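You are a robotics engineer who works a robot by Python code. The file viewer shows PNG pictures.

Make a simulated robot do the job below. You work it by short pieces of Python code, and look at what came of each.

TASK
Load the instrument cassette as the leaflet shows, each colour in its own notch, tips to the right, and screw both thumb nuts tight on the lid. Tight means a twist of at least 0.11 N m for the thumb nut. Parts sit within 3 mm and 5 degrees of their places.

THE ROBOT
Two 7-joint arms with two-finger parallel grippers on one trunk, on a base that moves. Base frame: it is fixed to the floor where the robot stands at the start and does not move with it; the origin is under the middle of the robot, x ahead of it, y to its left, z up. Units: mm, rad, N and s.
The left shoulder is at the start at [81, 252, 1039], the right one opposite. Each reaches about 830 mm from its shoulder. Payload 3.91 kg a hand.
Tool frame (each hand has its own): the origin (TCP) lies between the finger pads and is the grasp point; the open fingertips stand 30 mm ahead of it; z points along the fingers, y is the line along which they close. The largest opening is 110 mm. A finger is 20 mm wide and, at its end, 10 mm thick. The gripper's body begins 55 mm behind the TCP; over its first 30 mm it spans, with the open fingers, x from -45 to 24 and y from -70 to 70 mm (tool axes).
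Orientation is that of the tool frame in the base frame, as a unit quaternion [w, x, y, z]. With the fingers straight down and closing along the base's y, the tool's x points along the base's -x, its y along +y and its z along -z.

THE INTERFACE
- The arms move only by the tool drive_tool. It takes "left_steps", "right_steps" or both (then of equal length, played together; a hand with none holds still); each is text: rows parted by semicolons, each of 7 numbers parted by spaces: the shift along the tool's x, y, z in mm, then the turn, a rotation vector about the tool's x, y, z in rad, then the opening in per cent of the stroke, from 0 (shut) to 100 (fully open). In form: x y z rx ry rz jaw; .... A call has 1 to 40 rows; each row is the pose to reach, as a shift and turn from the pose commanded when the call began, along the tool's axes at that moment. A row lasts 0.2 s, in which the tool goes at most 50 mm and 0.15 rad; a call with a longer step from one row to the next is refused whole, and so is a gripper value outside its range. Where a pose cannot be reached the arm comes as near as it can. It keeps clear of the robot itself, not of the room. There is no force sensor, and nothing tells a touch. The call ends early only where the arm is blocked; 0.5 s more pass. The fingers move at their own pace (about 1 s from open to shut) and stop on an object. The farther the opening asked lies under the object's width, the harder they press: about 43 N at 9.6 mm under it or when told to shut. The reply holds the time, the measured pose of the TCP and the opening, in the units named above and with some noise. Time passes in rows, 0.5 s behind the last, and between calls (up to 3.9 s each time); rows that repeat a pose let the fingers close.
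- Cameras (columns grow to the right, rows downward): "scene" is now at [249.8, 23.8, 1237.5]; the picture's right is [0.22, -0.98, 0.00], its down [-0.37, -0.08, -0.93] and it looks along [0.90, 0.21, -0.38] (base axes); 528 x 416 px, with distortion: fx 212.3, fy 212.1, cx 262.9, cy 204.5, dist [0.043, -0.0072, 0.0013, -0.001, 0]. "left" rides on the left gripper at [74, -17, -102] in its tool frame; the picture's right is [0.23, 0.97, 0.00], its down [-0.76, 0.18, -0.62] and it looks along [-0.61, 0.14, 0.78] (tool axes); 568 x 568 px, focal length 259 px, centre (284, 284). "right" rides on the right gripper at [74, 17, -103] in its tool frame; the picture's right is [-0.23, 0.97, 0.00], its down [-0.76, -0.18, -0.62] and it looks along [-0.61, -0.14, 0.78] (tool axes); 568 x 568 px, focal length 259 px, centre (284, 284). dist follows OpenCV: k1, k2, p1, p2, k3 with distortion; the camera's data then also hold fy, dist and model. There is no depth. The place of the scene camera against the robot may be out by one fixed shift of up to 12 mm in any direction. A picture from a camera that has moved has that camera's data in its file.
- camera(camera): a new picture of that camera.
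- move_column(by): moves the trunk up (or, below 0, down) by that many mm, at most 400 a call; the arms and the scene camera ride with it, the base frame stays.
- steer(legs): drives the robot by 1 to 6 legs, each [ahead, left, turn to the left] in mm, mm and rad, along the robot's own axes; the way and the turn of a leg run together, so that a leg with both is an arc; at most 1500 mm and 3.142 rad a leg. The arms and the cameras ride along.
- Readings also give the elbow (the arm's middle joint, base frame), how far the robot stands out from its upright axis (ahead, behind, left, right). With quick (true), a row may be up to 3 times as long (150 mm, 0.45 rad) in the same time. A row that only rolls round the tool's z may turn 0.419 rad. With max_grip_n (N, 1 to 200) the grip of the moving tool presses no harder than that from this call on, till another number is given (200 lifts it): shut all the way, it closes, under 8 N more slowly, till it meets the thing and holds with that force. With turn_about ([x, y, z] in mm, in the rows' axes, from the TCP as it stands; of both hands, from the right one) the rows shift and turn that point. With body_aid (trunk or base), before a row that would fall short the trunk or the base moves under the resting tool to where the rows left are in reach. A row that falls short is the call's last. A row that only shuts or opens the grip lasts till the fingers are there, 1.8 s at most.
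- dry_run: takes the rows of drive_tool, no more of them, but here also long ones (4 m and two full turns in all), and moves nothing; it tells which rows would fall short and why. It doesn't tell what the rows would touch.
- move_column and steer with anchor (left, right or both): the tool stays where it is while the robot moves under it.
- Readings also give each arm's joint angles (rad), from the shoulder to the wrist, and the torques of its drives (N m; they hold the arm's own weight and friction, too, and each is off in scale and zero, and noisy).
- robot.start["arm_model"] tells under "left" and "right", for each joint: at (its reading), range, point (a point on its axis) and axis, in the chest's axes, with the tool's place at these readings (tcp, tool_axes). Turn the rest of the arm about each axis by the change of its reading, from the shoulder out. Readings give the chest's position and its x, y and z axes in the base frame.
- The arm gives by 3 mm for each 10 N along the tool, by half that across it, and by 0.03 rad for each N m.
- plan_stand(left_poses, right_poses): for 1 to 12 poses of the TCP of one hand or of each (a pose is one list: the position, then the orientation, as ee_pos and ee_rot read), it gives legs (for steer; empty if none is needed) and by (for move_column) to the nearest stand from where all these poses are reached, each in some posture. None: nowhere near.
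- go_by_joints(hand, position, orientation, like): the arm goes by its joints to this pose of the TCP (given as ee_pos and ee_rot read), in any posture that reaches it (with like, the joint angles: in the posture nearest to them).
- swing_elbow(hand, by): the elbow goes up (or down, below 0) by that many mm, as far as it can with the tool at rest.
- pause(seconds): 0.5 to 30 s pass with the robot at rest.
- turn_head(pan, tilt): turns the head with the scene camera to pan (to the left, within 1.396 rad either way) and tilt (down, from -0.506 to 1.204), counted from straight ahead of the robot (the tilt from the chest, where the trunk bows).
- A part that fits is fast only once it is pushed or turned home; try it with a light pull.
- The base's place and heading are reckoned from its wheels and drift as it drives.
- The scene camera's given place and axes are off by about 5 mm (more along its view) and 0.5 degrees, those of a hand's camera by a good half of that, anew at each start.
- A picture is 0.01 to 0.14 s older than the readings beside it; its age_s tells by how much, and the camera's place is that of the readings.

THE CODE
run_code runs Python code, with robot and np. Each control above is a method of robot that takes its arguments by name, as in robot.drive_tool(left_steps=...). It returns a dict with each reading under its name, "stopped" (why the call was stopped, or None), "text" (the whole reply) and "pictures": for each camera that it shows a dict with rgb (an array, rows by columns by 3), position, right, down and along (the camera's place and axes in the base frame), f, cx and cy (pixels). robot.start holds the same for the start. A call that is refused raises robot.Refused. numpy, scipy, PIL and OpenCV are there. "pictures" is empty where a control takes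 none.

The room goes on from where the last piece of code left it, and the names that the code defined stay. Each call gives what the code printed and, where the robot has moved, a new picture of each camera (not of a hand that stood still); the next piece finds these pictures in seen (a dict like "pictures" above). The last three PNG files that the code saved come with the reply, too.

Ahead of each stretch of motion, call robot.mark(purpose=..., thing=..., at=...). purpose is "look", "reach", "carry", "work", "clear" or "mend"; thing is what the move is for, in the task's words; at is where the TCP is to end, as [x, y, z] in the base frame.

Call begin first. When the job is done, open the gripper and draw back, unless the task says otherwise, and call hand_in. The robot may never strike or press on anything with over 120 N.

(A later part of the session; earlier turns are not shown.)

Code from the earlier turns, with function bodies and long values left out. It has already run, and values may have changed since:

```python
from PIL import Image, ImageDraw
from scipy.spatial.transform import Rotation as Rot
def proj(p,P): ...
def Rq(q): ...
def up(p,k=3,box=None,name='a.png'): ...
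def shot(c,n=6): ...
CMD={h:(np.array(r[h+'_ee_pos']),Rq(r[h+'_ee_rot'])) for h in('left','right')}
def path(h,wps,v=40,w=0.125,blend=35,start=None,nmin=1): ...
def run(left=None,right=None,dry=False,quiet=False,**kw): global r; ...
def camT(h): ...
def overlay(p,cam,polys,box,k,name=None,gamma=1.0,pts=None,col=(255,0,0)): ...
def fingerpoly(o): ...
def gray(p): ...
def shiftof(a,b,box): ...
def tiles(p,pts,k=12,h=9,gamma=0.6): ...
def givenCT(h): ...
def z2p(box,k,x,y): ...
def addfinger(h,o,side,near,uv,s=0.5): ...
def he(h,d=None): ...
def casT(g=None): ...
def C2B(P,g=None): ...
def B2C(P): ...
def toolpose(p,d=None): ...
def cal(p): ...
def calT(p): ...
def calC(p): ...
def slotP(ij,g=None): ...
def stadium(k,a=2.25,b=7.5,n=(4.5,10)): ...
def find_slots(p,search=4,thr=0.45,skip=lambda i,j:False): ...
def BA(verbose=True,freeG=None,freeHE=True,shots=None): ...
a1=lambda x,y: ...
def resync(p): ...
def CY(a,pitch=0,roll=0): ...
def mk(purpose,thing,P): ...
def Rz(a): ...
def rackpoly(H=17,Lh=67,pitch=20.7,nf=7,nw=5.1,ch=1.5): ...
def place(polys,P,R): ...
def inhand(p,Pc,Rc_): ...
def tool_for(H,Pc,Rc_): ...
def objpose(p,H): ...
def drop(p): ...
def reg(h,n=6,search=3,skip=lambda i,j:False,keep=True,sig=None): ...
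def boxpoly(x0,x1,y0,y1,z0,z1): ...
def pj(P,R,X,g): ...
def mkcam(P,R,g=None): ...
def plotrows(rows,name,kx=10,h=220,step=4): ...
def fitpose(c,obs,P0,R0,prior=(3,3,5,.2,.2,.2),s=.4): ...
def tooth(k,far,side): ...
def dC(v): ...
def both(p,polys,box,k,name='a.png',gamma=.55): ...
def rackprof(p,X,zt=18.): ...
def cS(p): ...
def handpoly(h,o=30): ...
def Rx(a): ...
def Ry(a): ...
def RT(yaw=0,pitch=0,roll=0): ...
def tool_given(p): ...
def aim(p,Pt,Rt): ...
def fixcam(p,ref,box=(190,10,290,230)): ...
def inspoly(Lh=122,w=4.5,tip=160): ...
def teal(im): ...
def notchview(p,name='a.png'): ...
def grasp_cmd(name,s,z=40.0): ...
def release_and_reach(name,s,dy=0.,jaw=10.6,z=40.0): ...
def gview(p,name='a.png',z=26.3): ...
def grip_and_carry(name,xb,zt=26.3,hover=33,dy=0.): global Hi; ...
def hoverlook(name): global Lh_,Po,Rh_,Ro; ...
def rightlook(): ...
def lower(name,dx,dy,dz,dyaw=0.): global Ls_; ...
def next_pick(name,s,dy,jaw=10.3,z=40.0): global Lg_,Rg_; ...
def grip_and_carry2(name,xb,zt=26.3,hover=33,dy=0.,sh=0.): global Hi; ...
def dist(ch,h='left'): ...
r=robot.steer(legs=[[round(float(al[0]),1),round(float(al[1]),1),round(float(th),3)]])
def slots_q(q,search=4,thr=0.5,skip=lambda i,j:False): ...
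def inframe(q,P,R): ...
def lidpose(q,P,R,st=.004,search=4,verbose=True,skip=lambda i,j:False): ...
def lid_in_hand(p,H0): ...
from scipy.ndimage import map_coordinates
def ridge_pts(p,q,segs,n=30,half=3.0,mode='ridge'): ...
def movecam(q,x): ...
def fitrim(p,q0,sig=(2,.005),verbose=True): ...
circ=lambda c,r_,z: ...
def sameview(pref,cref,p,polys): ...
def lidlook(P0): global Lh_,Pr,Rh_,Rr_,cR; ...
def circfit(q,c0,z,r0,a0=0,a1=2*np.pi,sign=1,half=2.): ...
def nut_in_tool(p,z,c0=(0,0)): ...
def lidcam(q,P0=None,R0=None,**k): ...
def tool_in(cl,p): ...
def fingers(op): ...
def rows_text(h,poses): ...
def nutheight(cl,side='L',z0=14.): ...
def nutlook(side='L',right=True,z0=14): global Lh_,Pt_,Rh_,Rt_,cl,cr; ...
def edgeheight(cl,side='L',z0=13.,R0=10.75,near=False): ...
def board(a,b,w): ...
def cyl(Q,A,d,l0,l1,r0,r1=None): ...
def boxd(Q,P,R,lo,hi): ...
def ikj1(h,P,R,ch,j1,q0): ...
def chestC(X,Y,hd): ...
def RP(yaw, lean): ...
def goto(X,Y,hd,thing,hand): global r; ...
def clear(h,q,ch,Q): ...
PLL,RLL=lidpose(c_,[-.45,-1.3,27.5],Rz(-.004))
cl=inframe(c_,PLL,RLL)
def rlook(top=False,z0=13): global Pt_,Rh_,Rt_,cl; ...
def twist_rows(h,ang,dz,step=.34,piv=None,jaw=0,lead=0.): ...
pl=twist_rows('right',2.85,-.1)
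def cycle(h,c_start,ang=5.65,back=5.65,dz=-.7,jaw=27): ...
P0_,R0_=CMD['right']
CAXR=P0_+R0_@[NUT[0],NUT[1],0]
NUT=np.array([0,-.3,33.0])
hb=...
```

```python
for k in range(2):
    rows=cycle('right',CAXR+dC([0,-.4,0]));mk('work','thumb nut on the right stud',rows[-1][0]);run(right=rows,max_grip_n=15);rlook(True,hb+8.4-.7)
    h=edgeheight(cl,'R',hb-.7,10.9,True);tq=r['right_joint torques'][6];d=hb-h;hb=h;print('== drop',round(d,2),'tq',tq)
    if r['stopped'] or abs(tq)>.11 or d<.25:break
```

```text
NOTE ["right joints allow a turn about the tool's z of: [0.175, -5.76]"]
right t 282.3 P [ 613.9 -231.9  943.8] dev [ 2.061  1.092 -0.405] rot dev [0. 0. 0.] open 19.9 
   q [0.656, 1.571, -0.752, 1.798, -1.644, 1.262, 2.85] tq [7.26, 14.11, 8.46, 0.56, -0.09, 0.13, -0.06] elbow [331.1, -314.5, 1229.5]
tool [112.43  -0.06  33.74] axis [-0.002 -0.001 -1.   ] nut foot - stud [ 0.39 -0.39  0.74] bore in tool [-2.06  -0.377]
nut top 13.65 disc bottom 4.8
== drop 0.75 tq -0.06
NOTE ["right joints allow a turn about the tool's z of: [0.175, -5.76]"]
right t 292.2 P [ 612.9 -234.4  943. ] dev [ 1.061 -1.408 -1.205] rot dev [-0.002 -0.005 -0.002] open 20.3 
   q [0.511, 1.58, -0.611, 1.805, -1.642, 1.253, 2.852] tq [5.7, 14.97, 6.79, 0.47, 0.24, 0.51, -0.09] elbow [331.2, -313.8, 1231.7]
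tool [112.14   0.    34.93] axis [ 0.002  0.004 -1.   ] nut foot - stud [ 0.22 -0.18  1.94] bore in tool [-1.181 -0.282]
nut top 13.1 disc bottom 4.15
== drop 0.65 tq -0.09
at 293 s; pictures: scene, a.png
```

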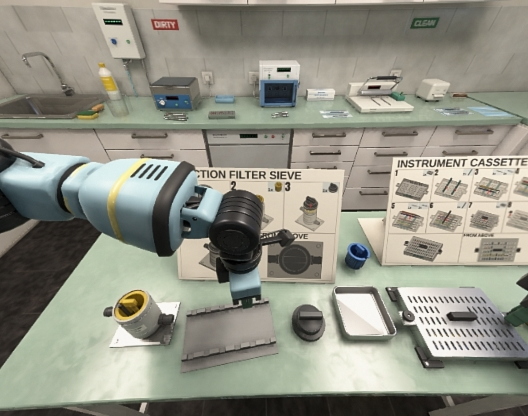

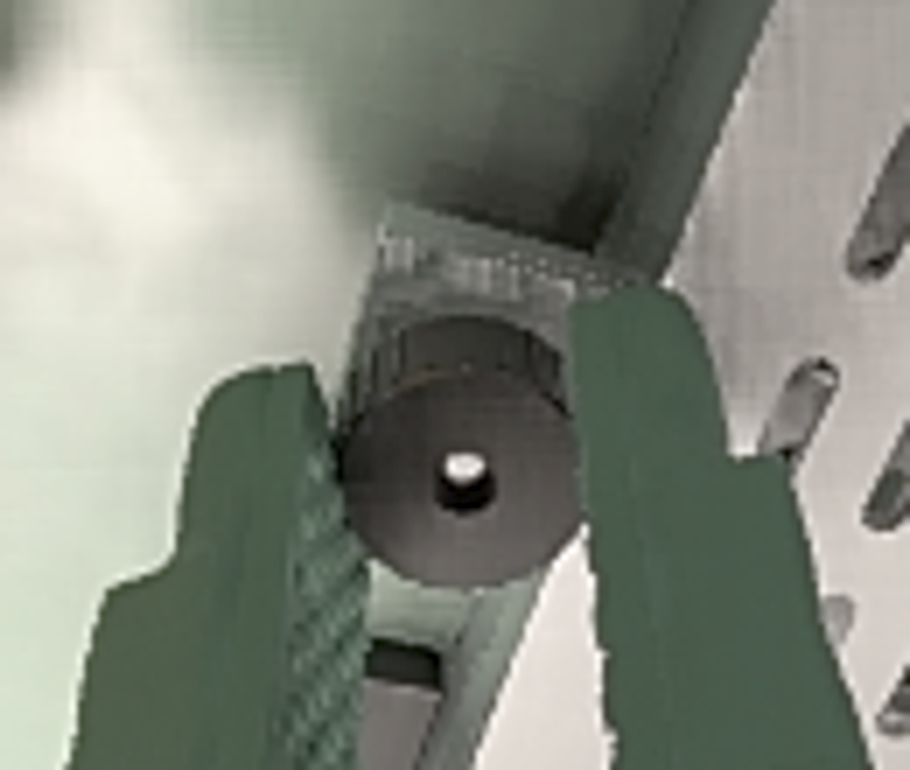

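```python
rows=cycle('right',CAXR+dC([0,-.3,0]),ang=2.8,back=5.65,dz=-.4);mk('work','thumb nut on the right stud',rows[-1][0]);run(right=rows,max_grip_n=18);rlook(True,12.5)
```

```text
NOTE ["right joints allow a turn about the tool's z of: [2.967, -2.967]"]
right t 300.5 P [ 613.8 -234.   946. ] dev [ 1.862 -1.024  1.495] rot dev [ 0.004 -0.001  0.001] open 20.9 
   q [0.449, 1.573, -0.538, 1.796, -1.637, 1.267, -0.009] tq [4.83, 14.09, 6.49, 0.91, 0.05, -0.18, 0.07] elbow [330.3, -313.3, 1226.2]
tool [112.16   0.88  36.73] axis [-0.004 -0.    -1.   ] nut foot - stud [-0.53  0.36  3.73] bore in tool [0.697 0.056]
nut top 12.45 disc bottom 3.5
at 301 s; pictures: scene, right, a.png
```

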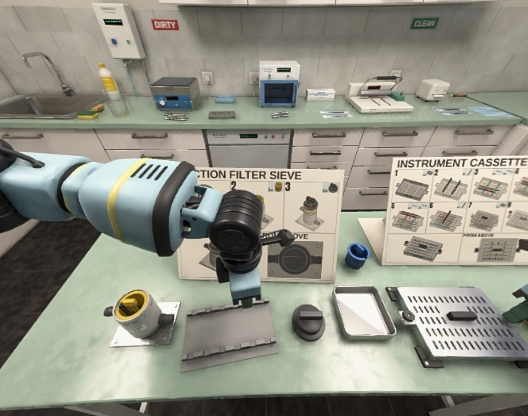

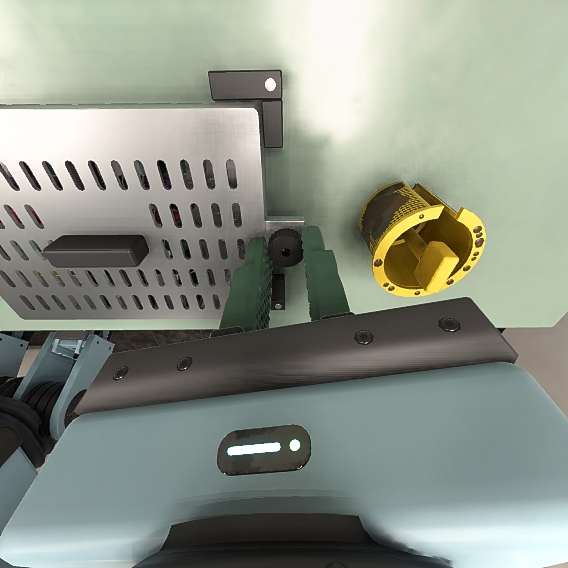

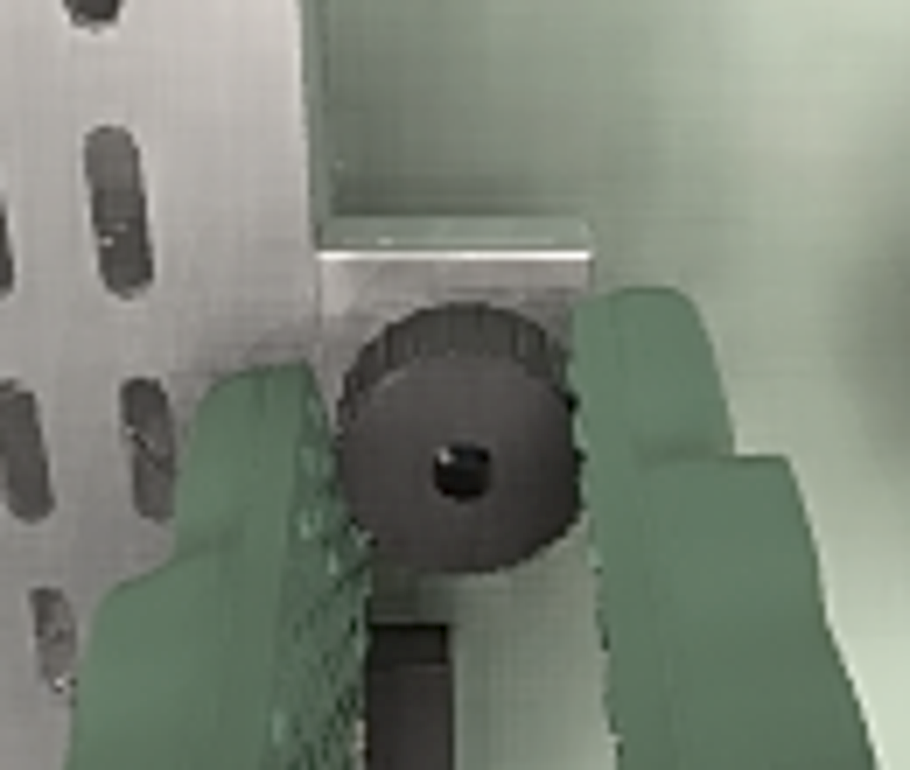

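```python
NUT=np.array([0,-.3,33.]);P0_,R0_=CMD['right']
pl=[(P0_,R0_,0)]+twist_rows('right',.06,0,step=.03);mk('work','thumb nut on the right stud',pl[-1][0]);run(right=pl,max_grip_n=28)
```

```text
NOTE ["right joints allow a turn about the tool's z of: [2.967, -2.967]"]
right t 301.6 P [ 613.8 -234.   946. ] dev [ 1.879 -1.018  1.495] rot dev [ 0.006  0.003 -0.001] open 20.6 
   q [0.447, 1.574, -0.538, 1.796, -1.635, 1.265, 0.056] tq [5.32, 13.72, 7.21, 0.59, 0.02, 0.14, 0.06] elbow [330.3, -313.3, 1226.2]
at 302 s; pictures: scene, right
```

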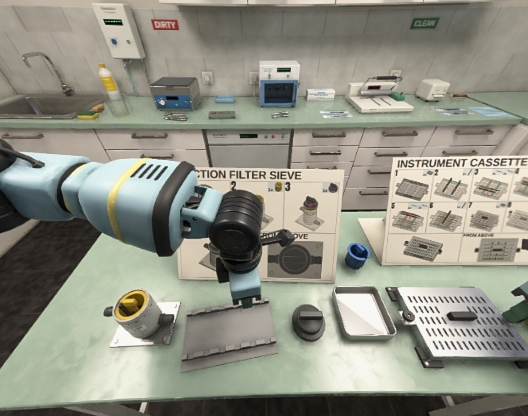

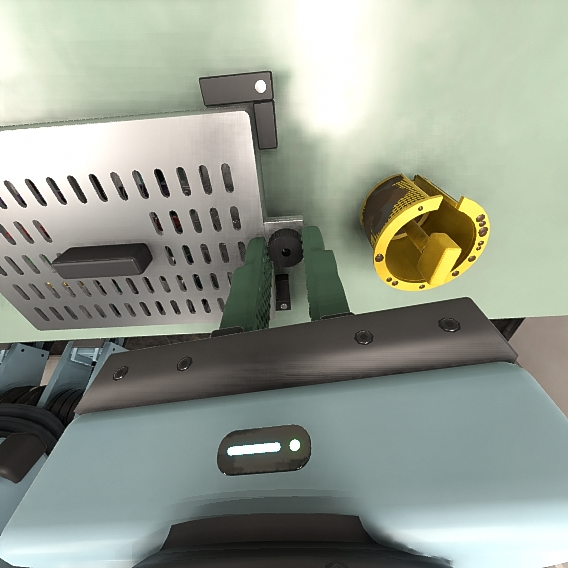

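```python
KN=[]
def knurl():
    p=shot('right',6);q=calT(p);g=gray(p).astype(np.float32);zt=24.3
    c=nut_in_tool(p,zt)[0]*0+[-.6,-.3];an=np.linspace(-.9,.9,360);zs=np.linspace(zt+1,zt+7.5,40)
    X=np.array([[c[0]+10.9*np.cos(a),c[1]+10.9*np.sin(a),z] for z in zs for a in an]);uv=proj(q,X)
    s=map_coordinates(g,[uv[:,1],uv[:,0]],order=3).reshape(40,360);KN.append(s);return s
knurl()
for k in range(5):
    pl=twist_rows('right',.25,-.03,step=.13);mk('work','thumb nut on the right stud',pl[-1][0]);run(right=pl,quiet=True)
    tq=r['right_joint torques'][6];print(r['right_joint angles'][6],tq,r['right_opening'],Rot.from_matrix(Rq(r['right_ee_rot'])@CMD['right'][1].T).as_rotvec()[2]);knurl()
    if tq>.17 or r['stopped']:break
a=np.vstack([np.vstack([s,np.full((4,360),s.max())]) for s in KN]);a=(a-a.min())/(a.max()-a.min());Image.fromarray((255*a).astype(np.uint8)).resize((1080,a.shape[0]*3)).save('a.png')
```

```text
NOTE ["right joints allow a turn about the tool's z of: [2.618, -3.316]"]
0.302 0.12 20.6 0.003108719237940429
NOTE ["right joints allow a turn about the tool's z of: [2.443, -3.491]"]
0.555 -0.04 19.6 -0.0011571725641365048
NOTE ["right joints allow a turn about the tool's z of: [2.094, -3.665]"]
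0.799 0.25 19.5 0.00804327292770273
at 304 s; pictures: scene, right, a.png
```

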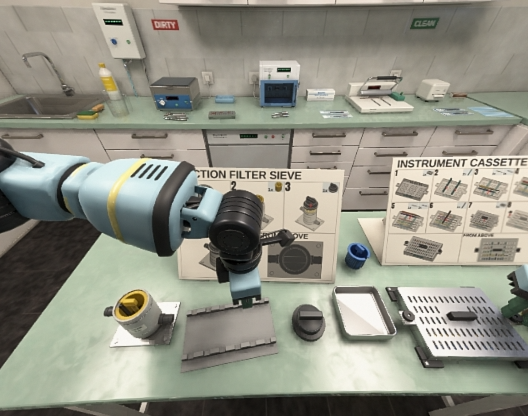

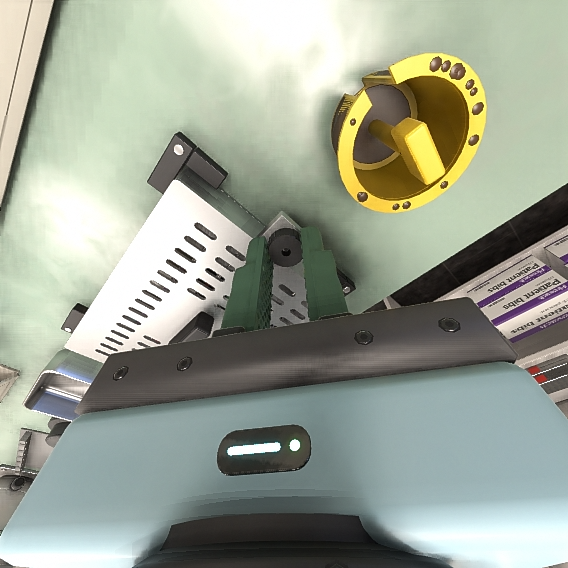

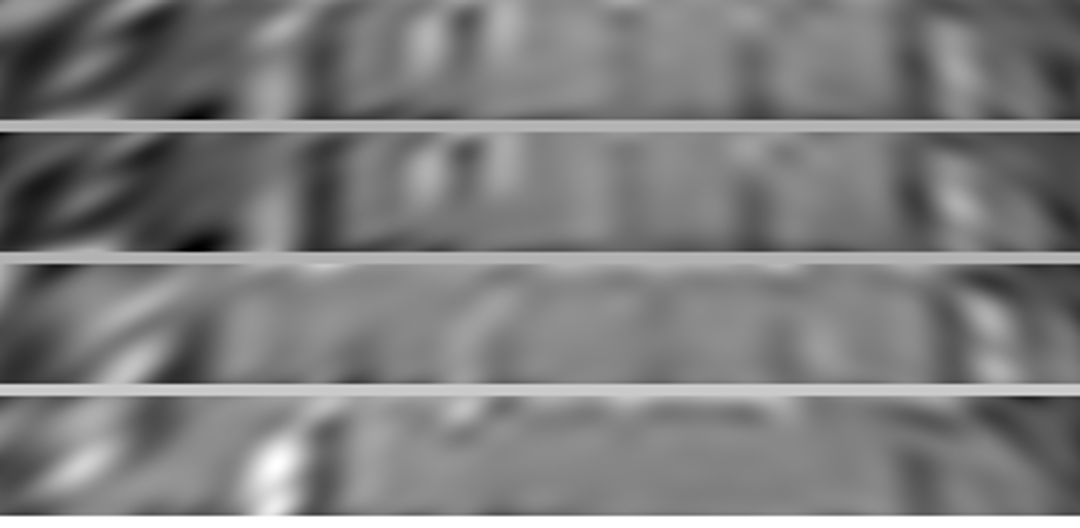

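```python
rlook(True,12.5)
P0_,R0_=CMD['right'];rel=[(P0_,R0_,30),(P0_+[0,0,7],R0_,30),(P0_+[0,0,24],R0_,32)]
pl=rel+path('right',[(P0_+dC([5,0,70]),R0_,45),(P0_+dC([40,-15,120]),Rz(.25)@R0_,70)],v=34,w=.1,blend=25,start=rel[-1])
t=robot.dry_run(right_steps=rows_text('right',pl))['text'];print(len(pl),t)
if 'every row' in t:
    mk('clear','thumb nut on the right stud',pl[-1][0]);run(right=pl)
    Rf=shot('right',10);Sf=shot('scene',12);up(Rf,2.5,(0,0,568,420),'b.png');up(Sf,7,(370,260,528,390),'c.png')
```

```text
tool [112.21   0.52  36.45] axis [-0.002  0.001 -1.   ] nut foot - stud [-0.34  0.28  3.46] bore in tool [0.916 0.111]
nut top 12.65 disc bottom 3.7
9 every row is in reach
NOTE ["right joints allow a turn about the tool's z of: [2.618, -3.316]"]
right t 307.5 P [ 602.4 -275.1 1064.1] dev [-0.755 -0.274 -0.315] rot dev [0.002 0.002 0.001] open 76.6 
   q [0.621, 1.792, -0.555, 1.768, -1.393, 1.396, 0.396] tq [5.1, 14.39, 8.16, -1.21, 0.04, 0.05, -0.03] elbow [302.0, -310.4, 1304.9]
at 308 s; pictures: scene, right, a.png, b.png, c.png
```

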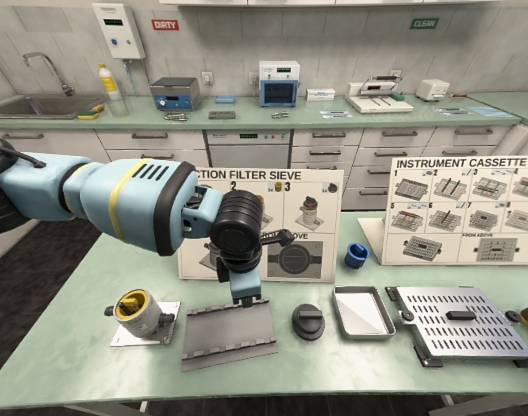

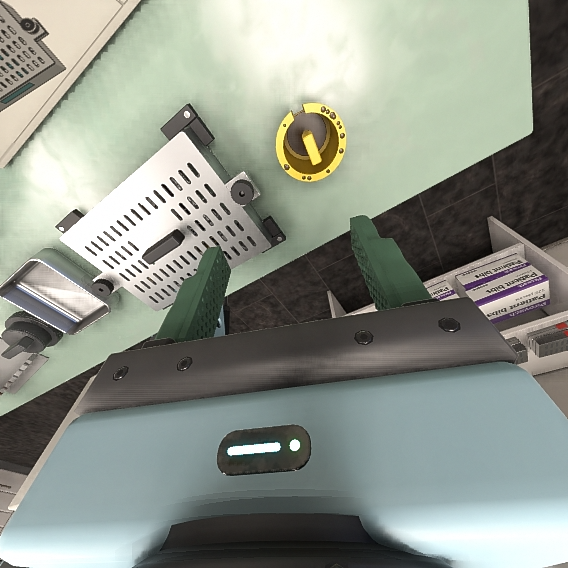

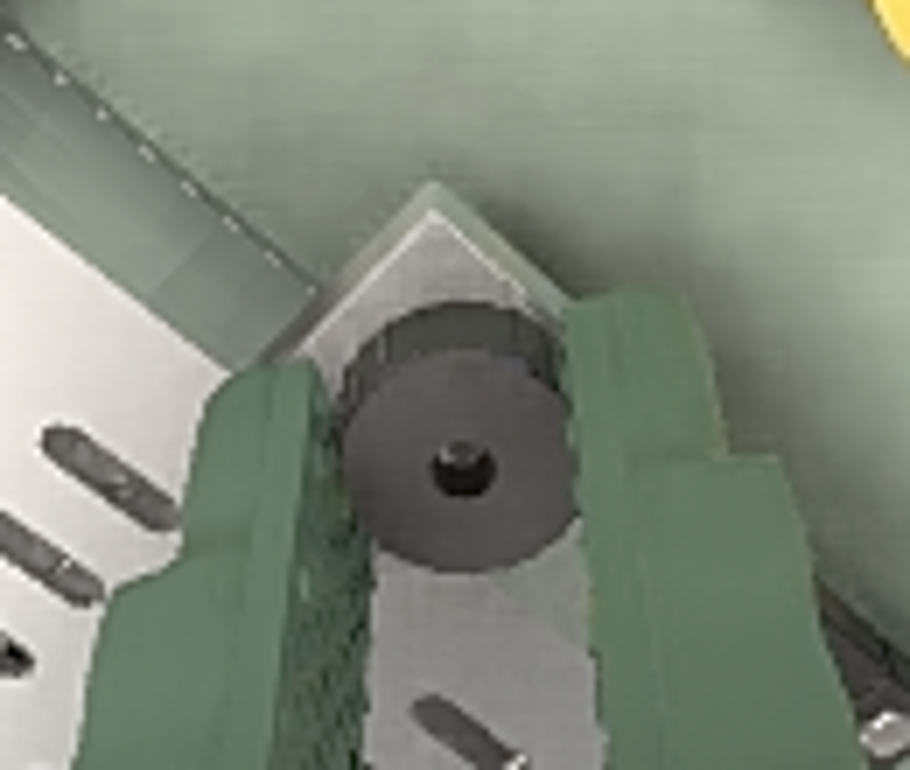

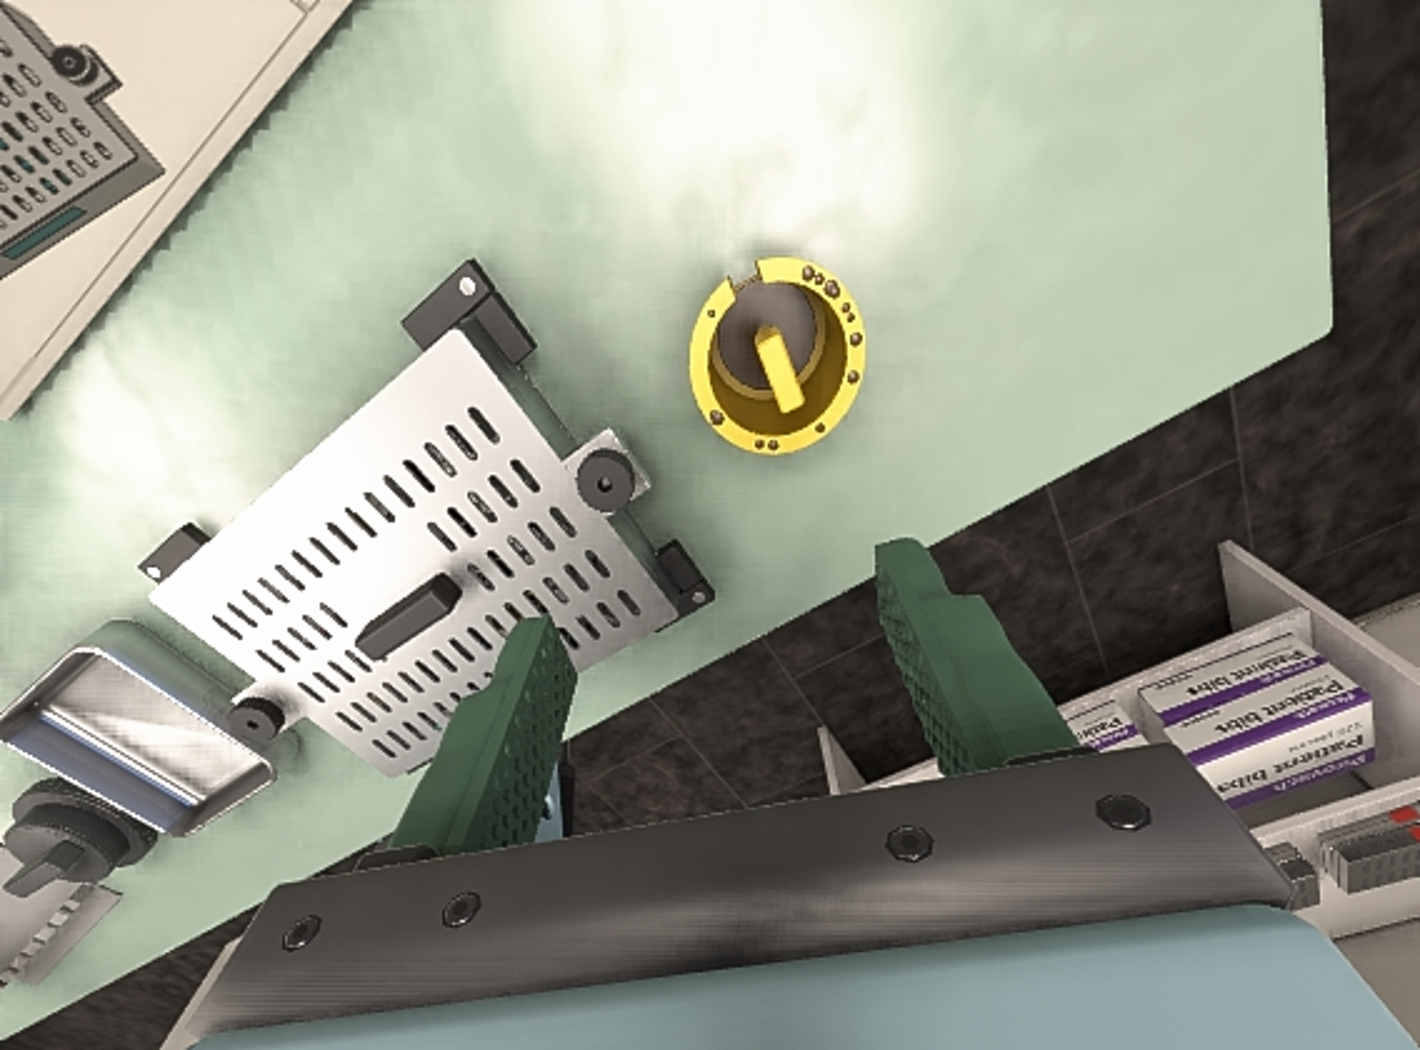

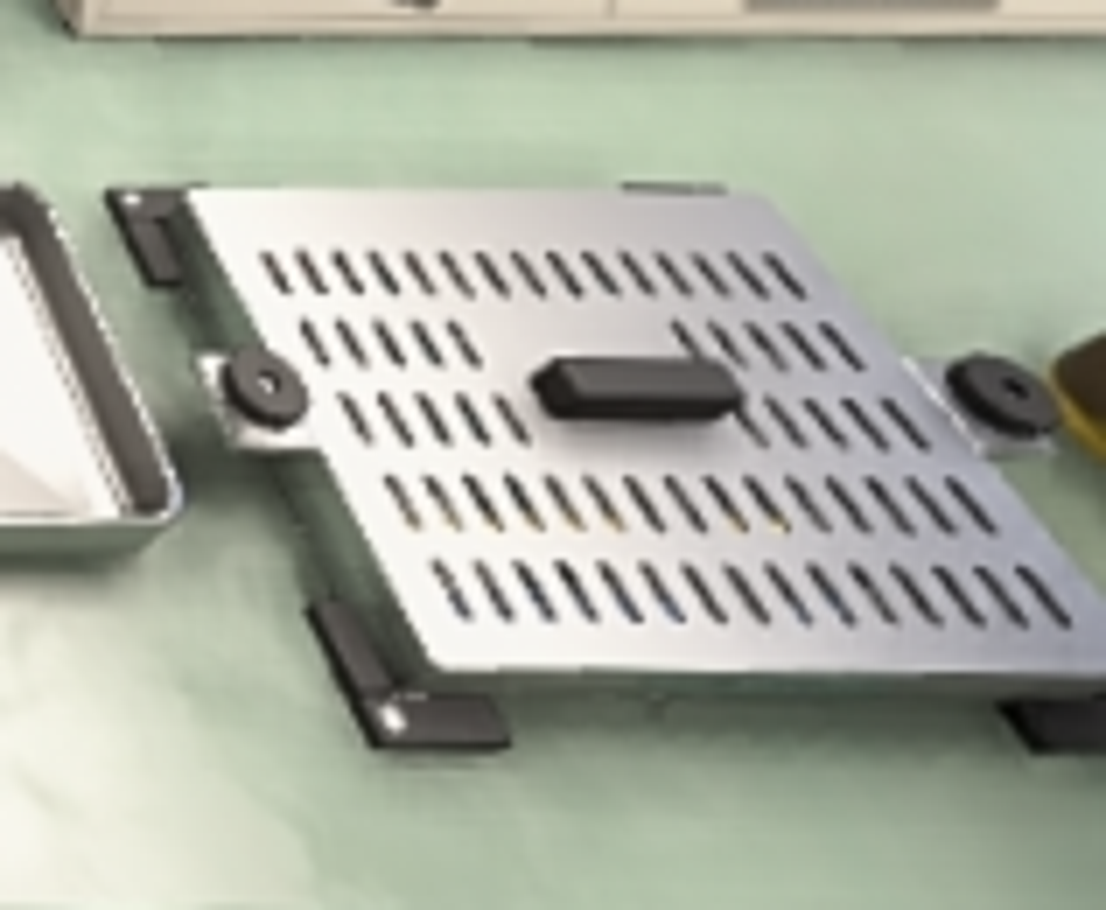

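Request:
hand_in()

```text
Handed in.
```

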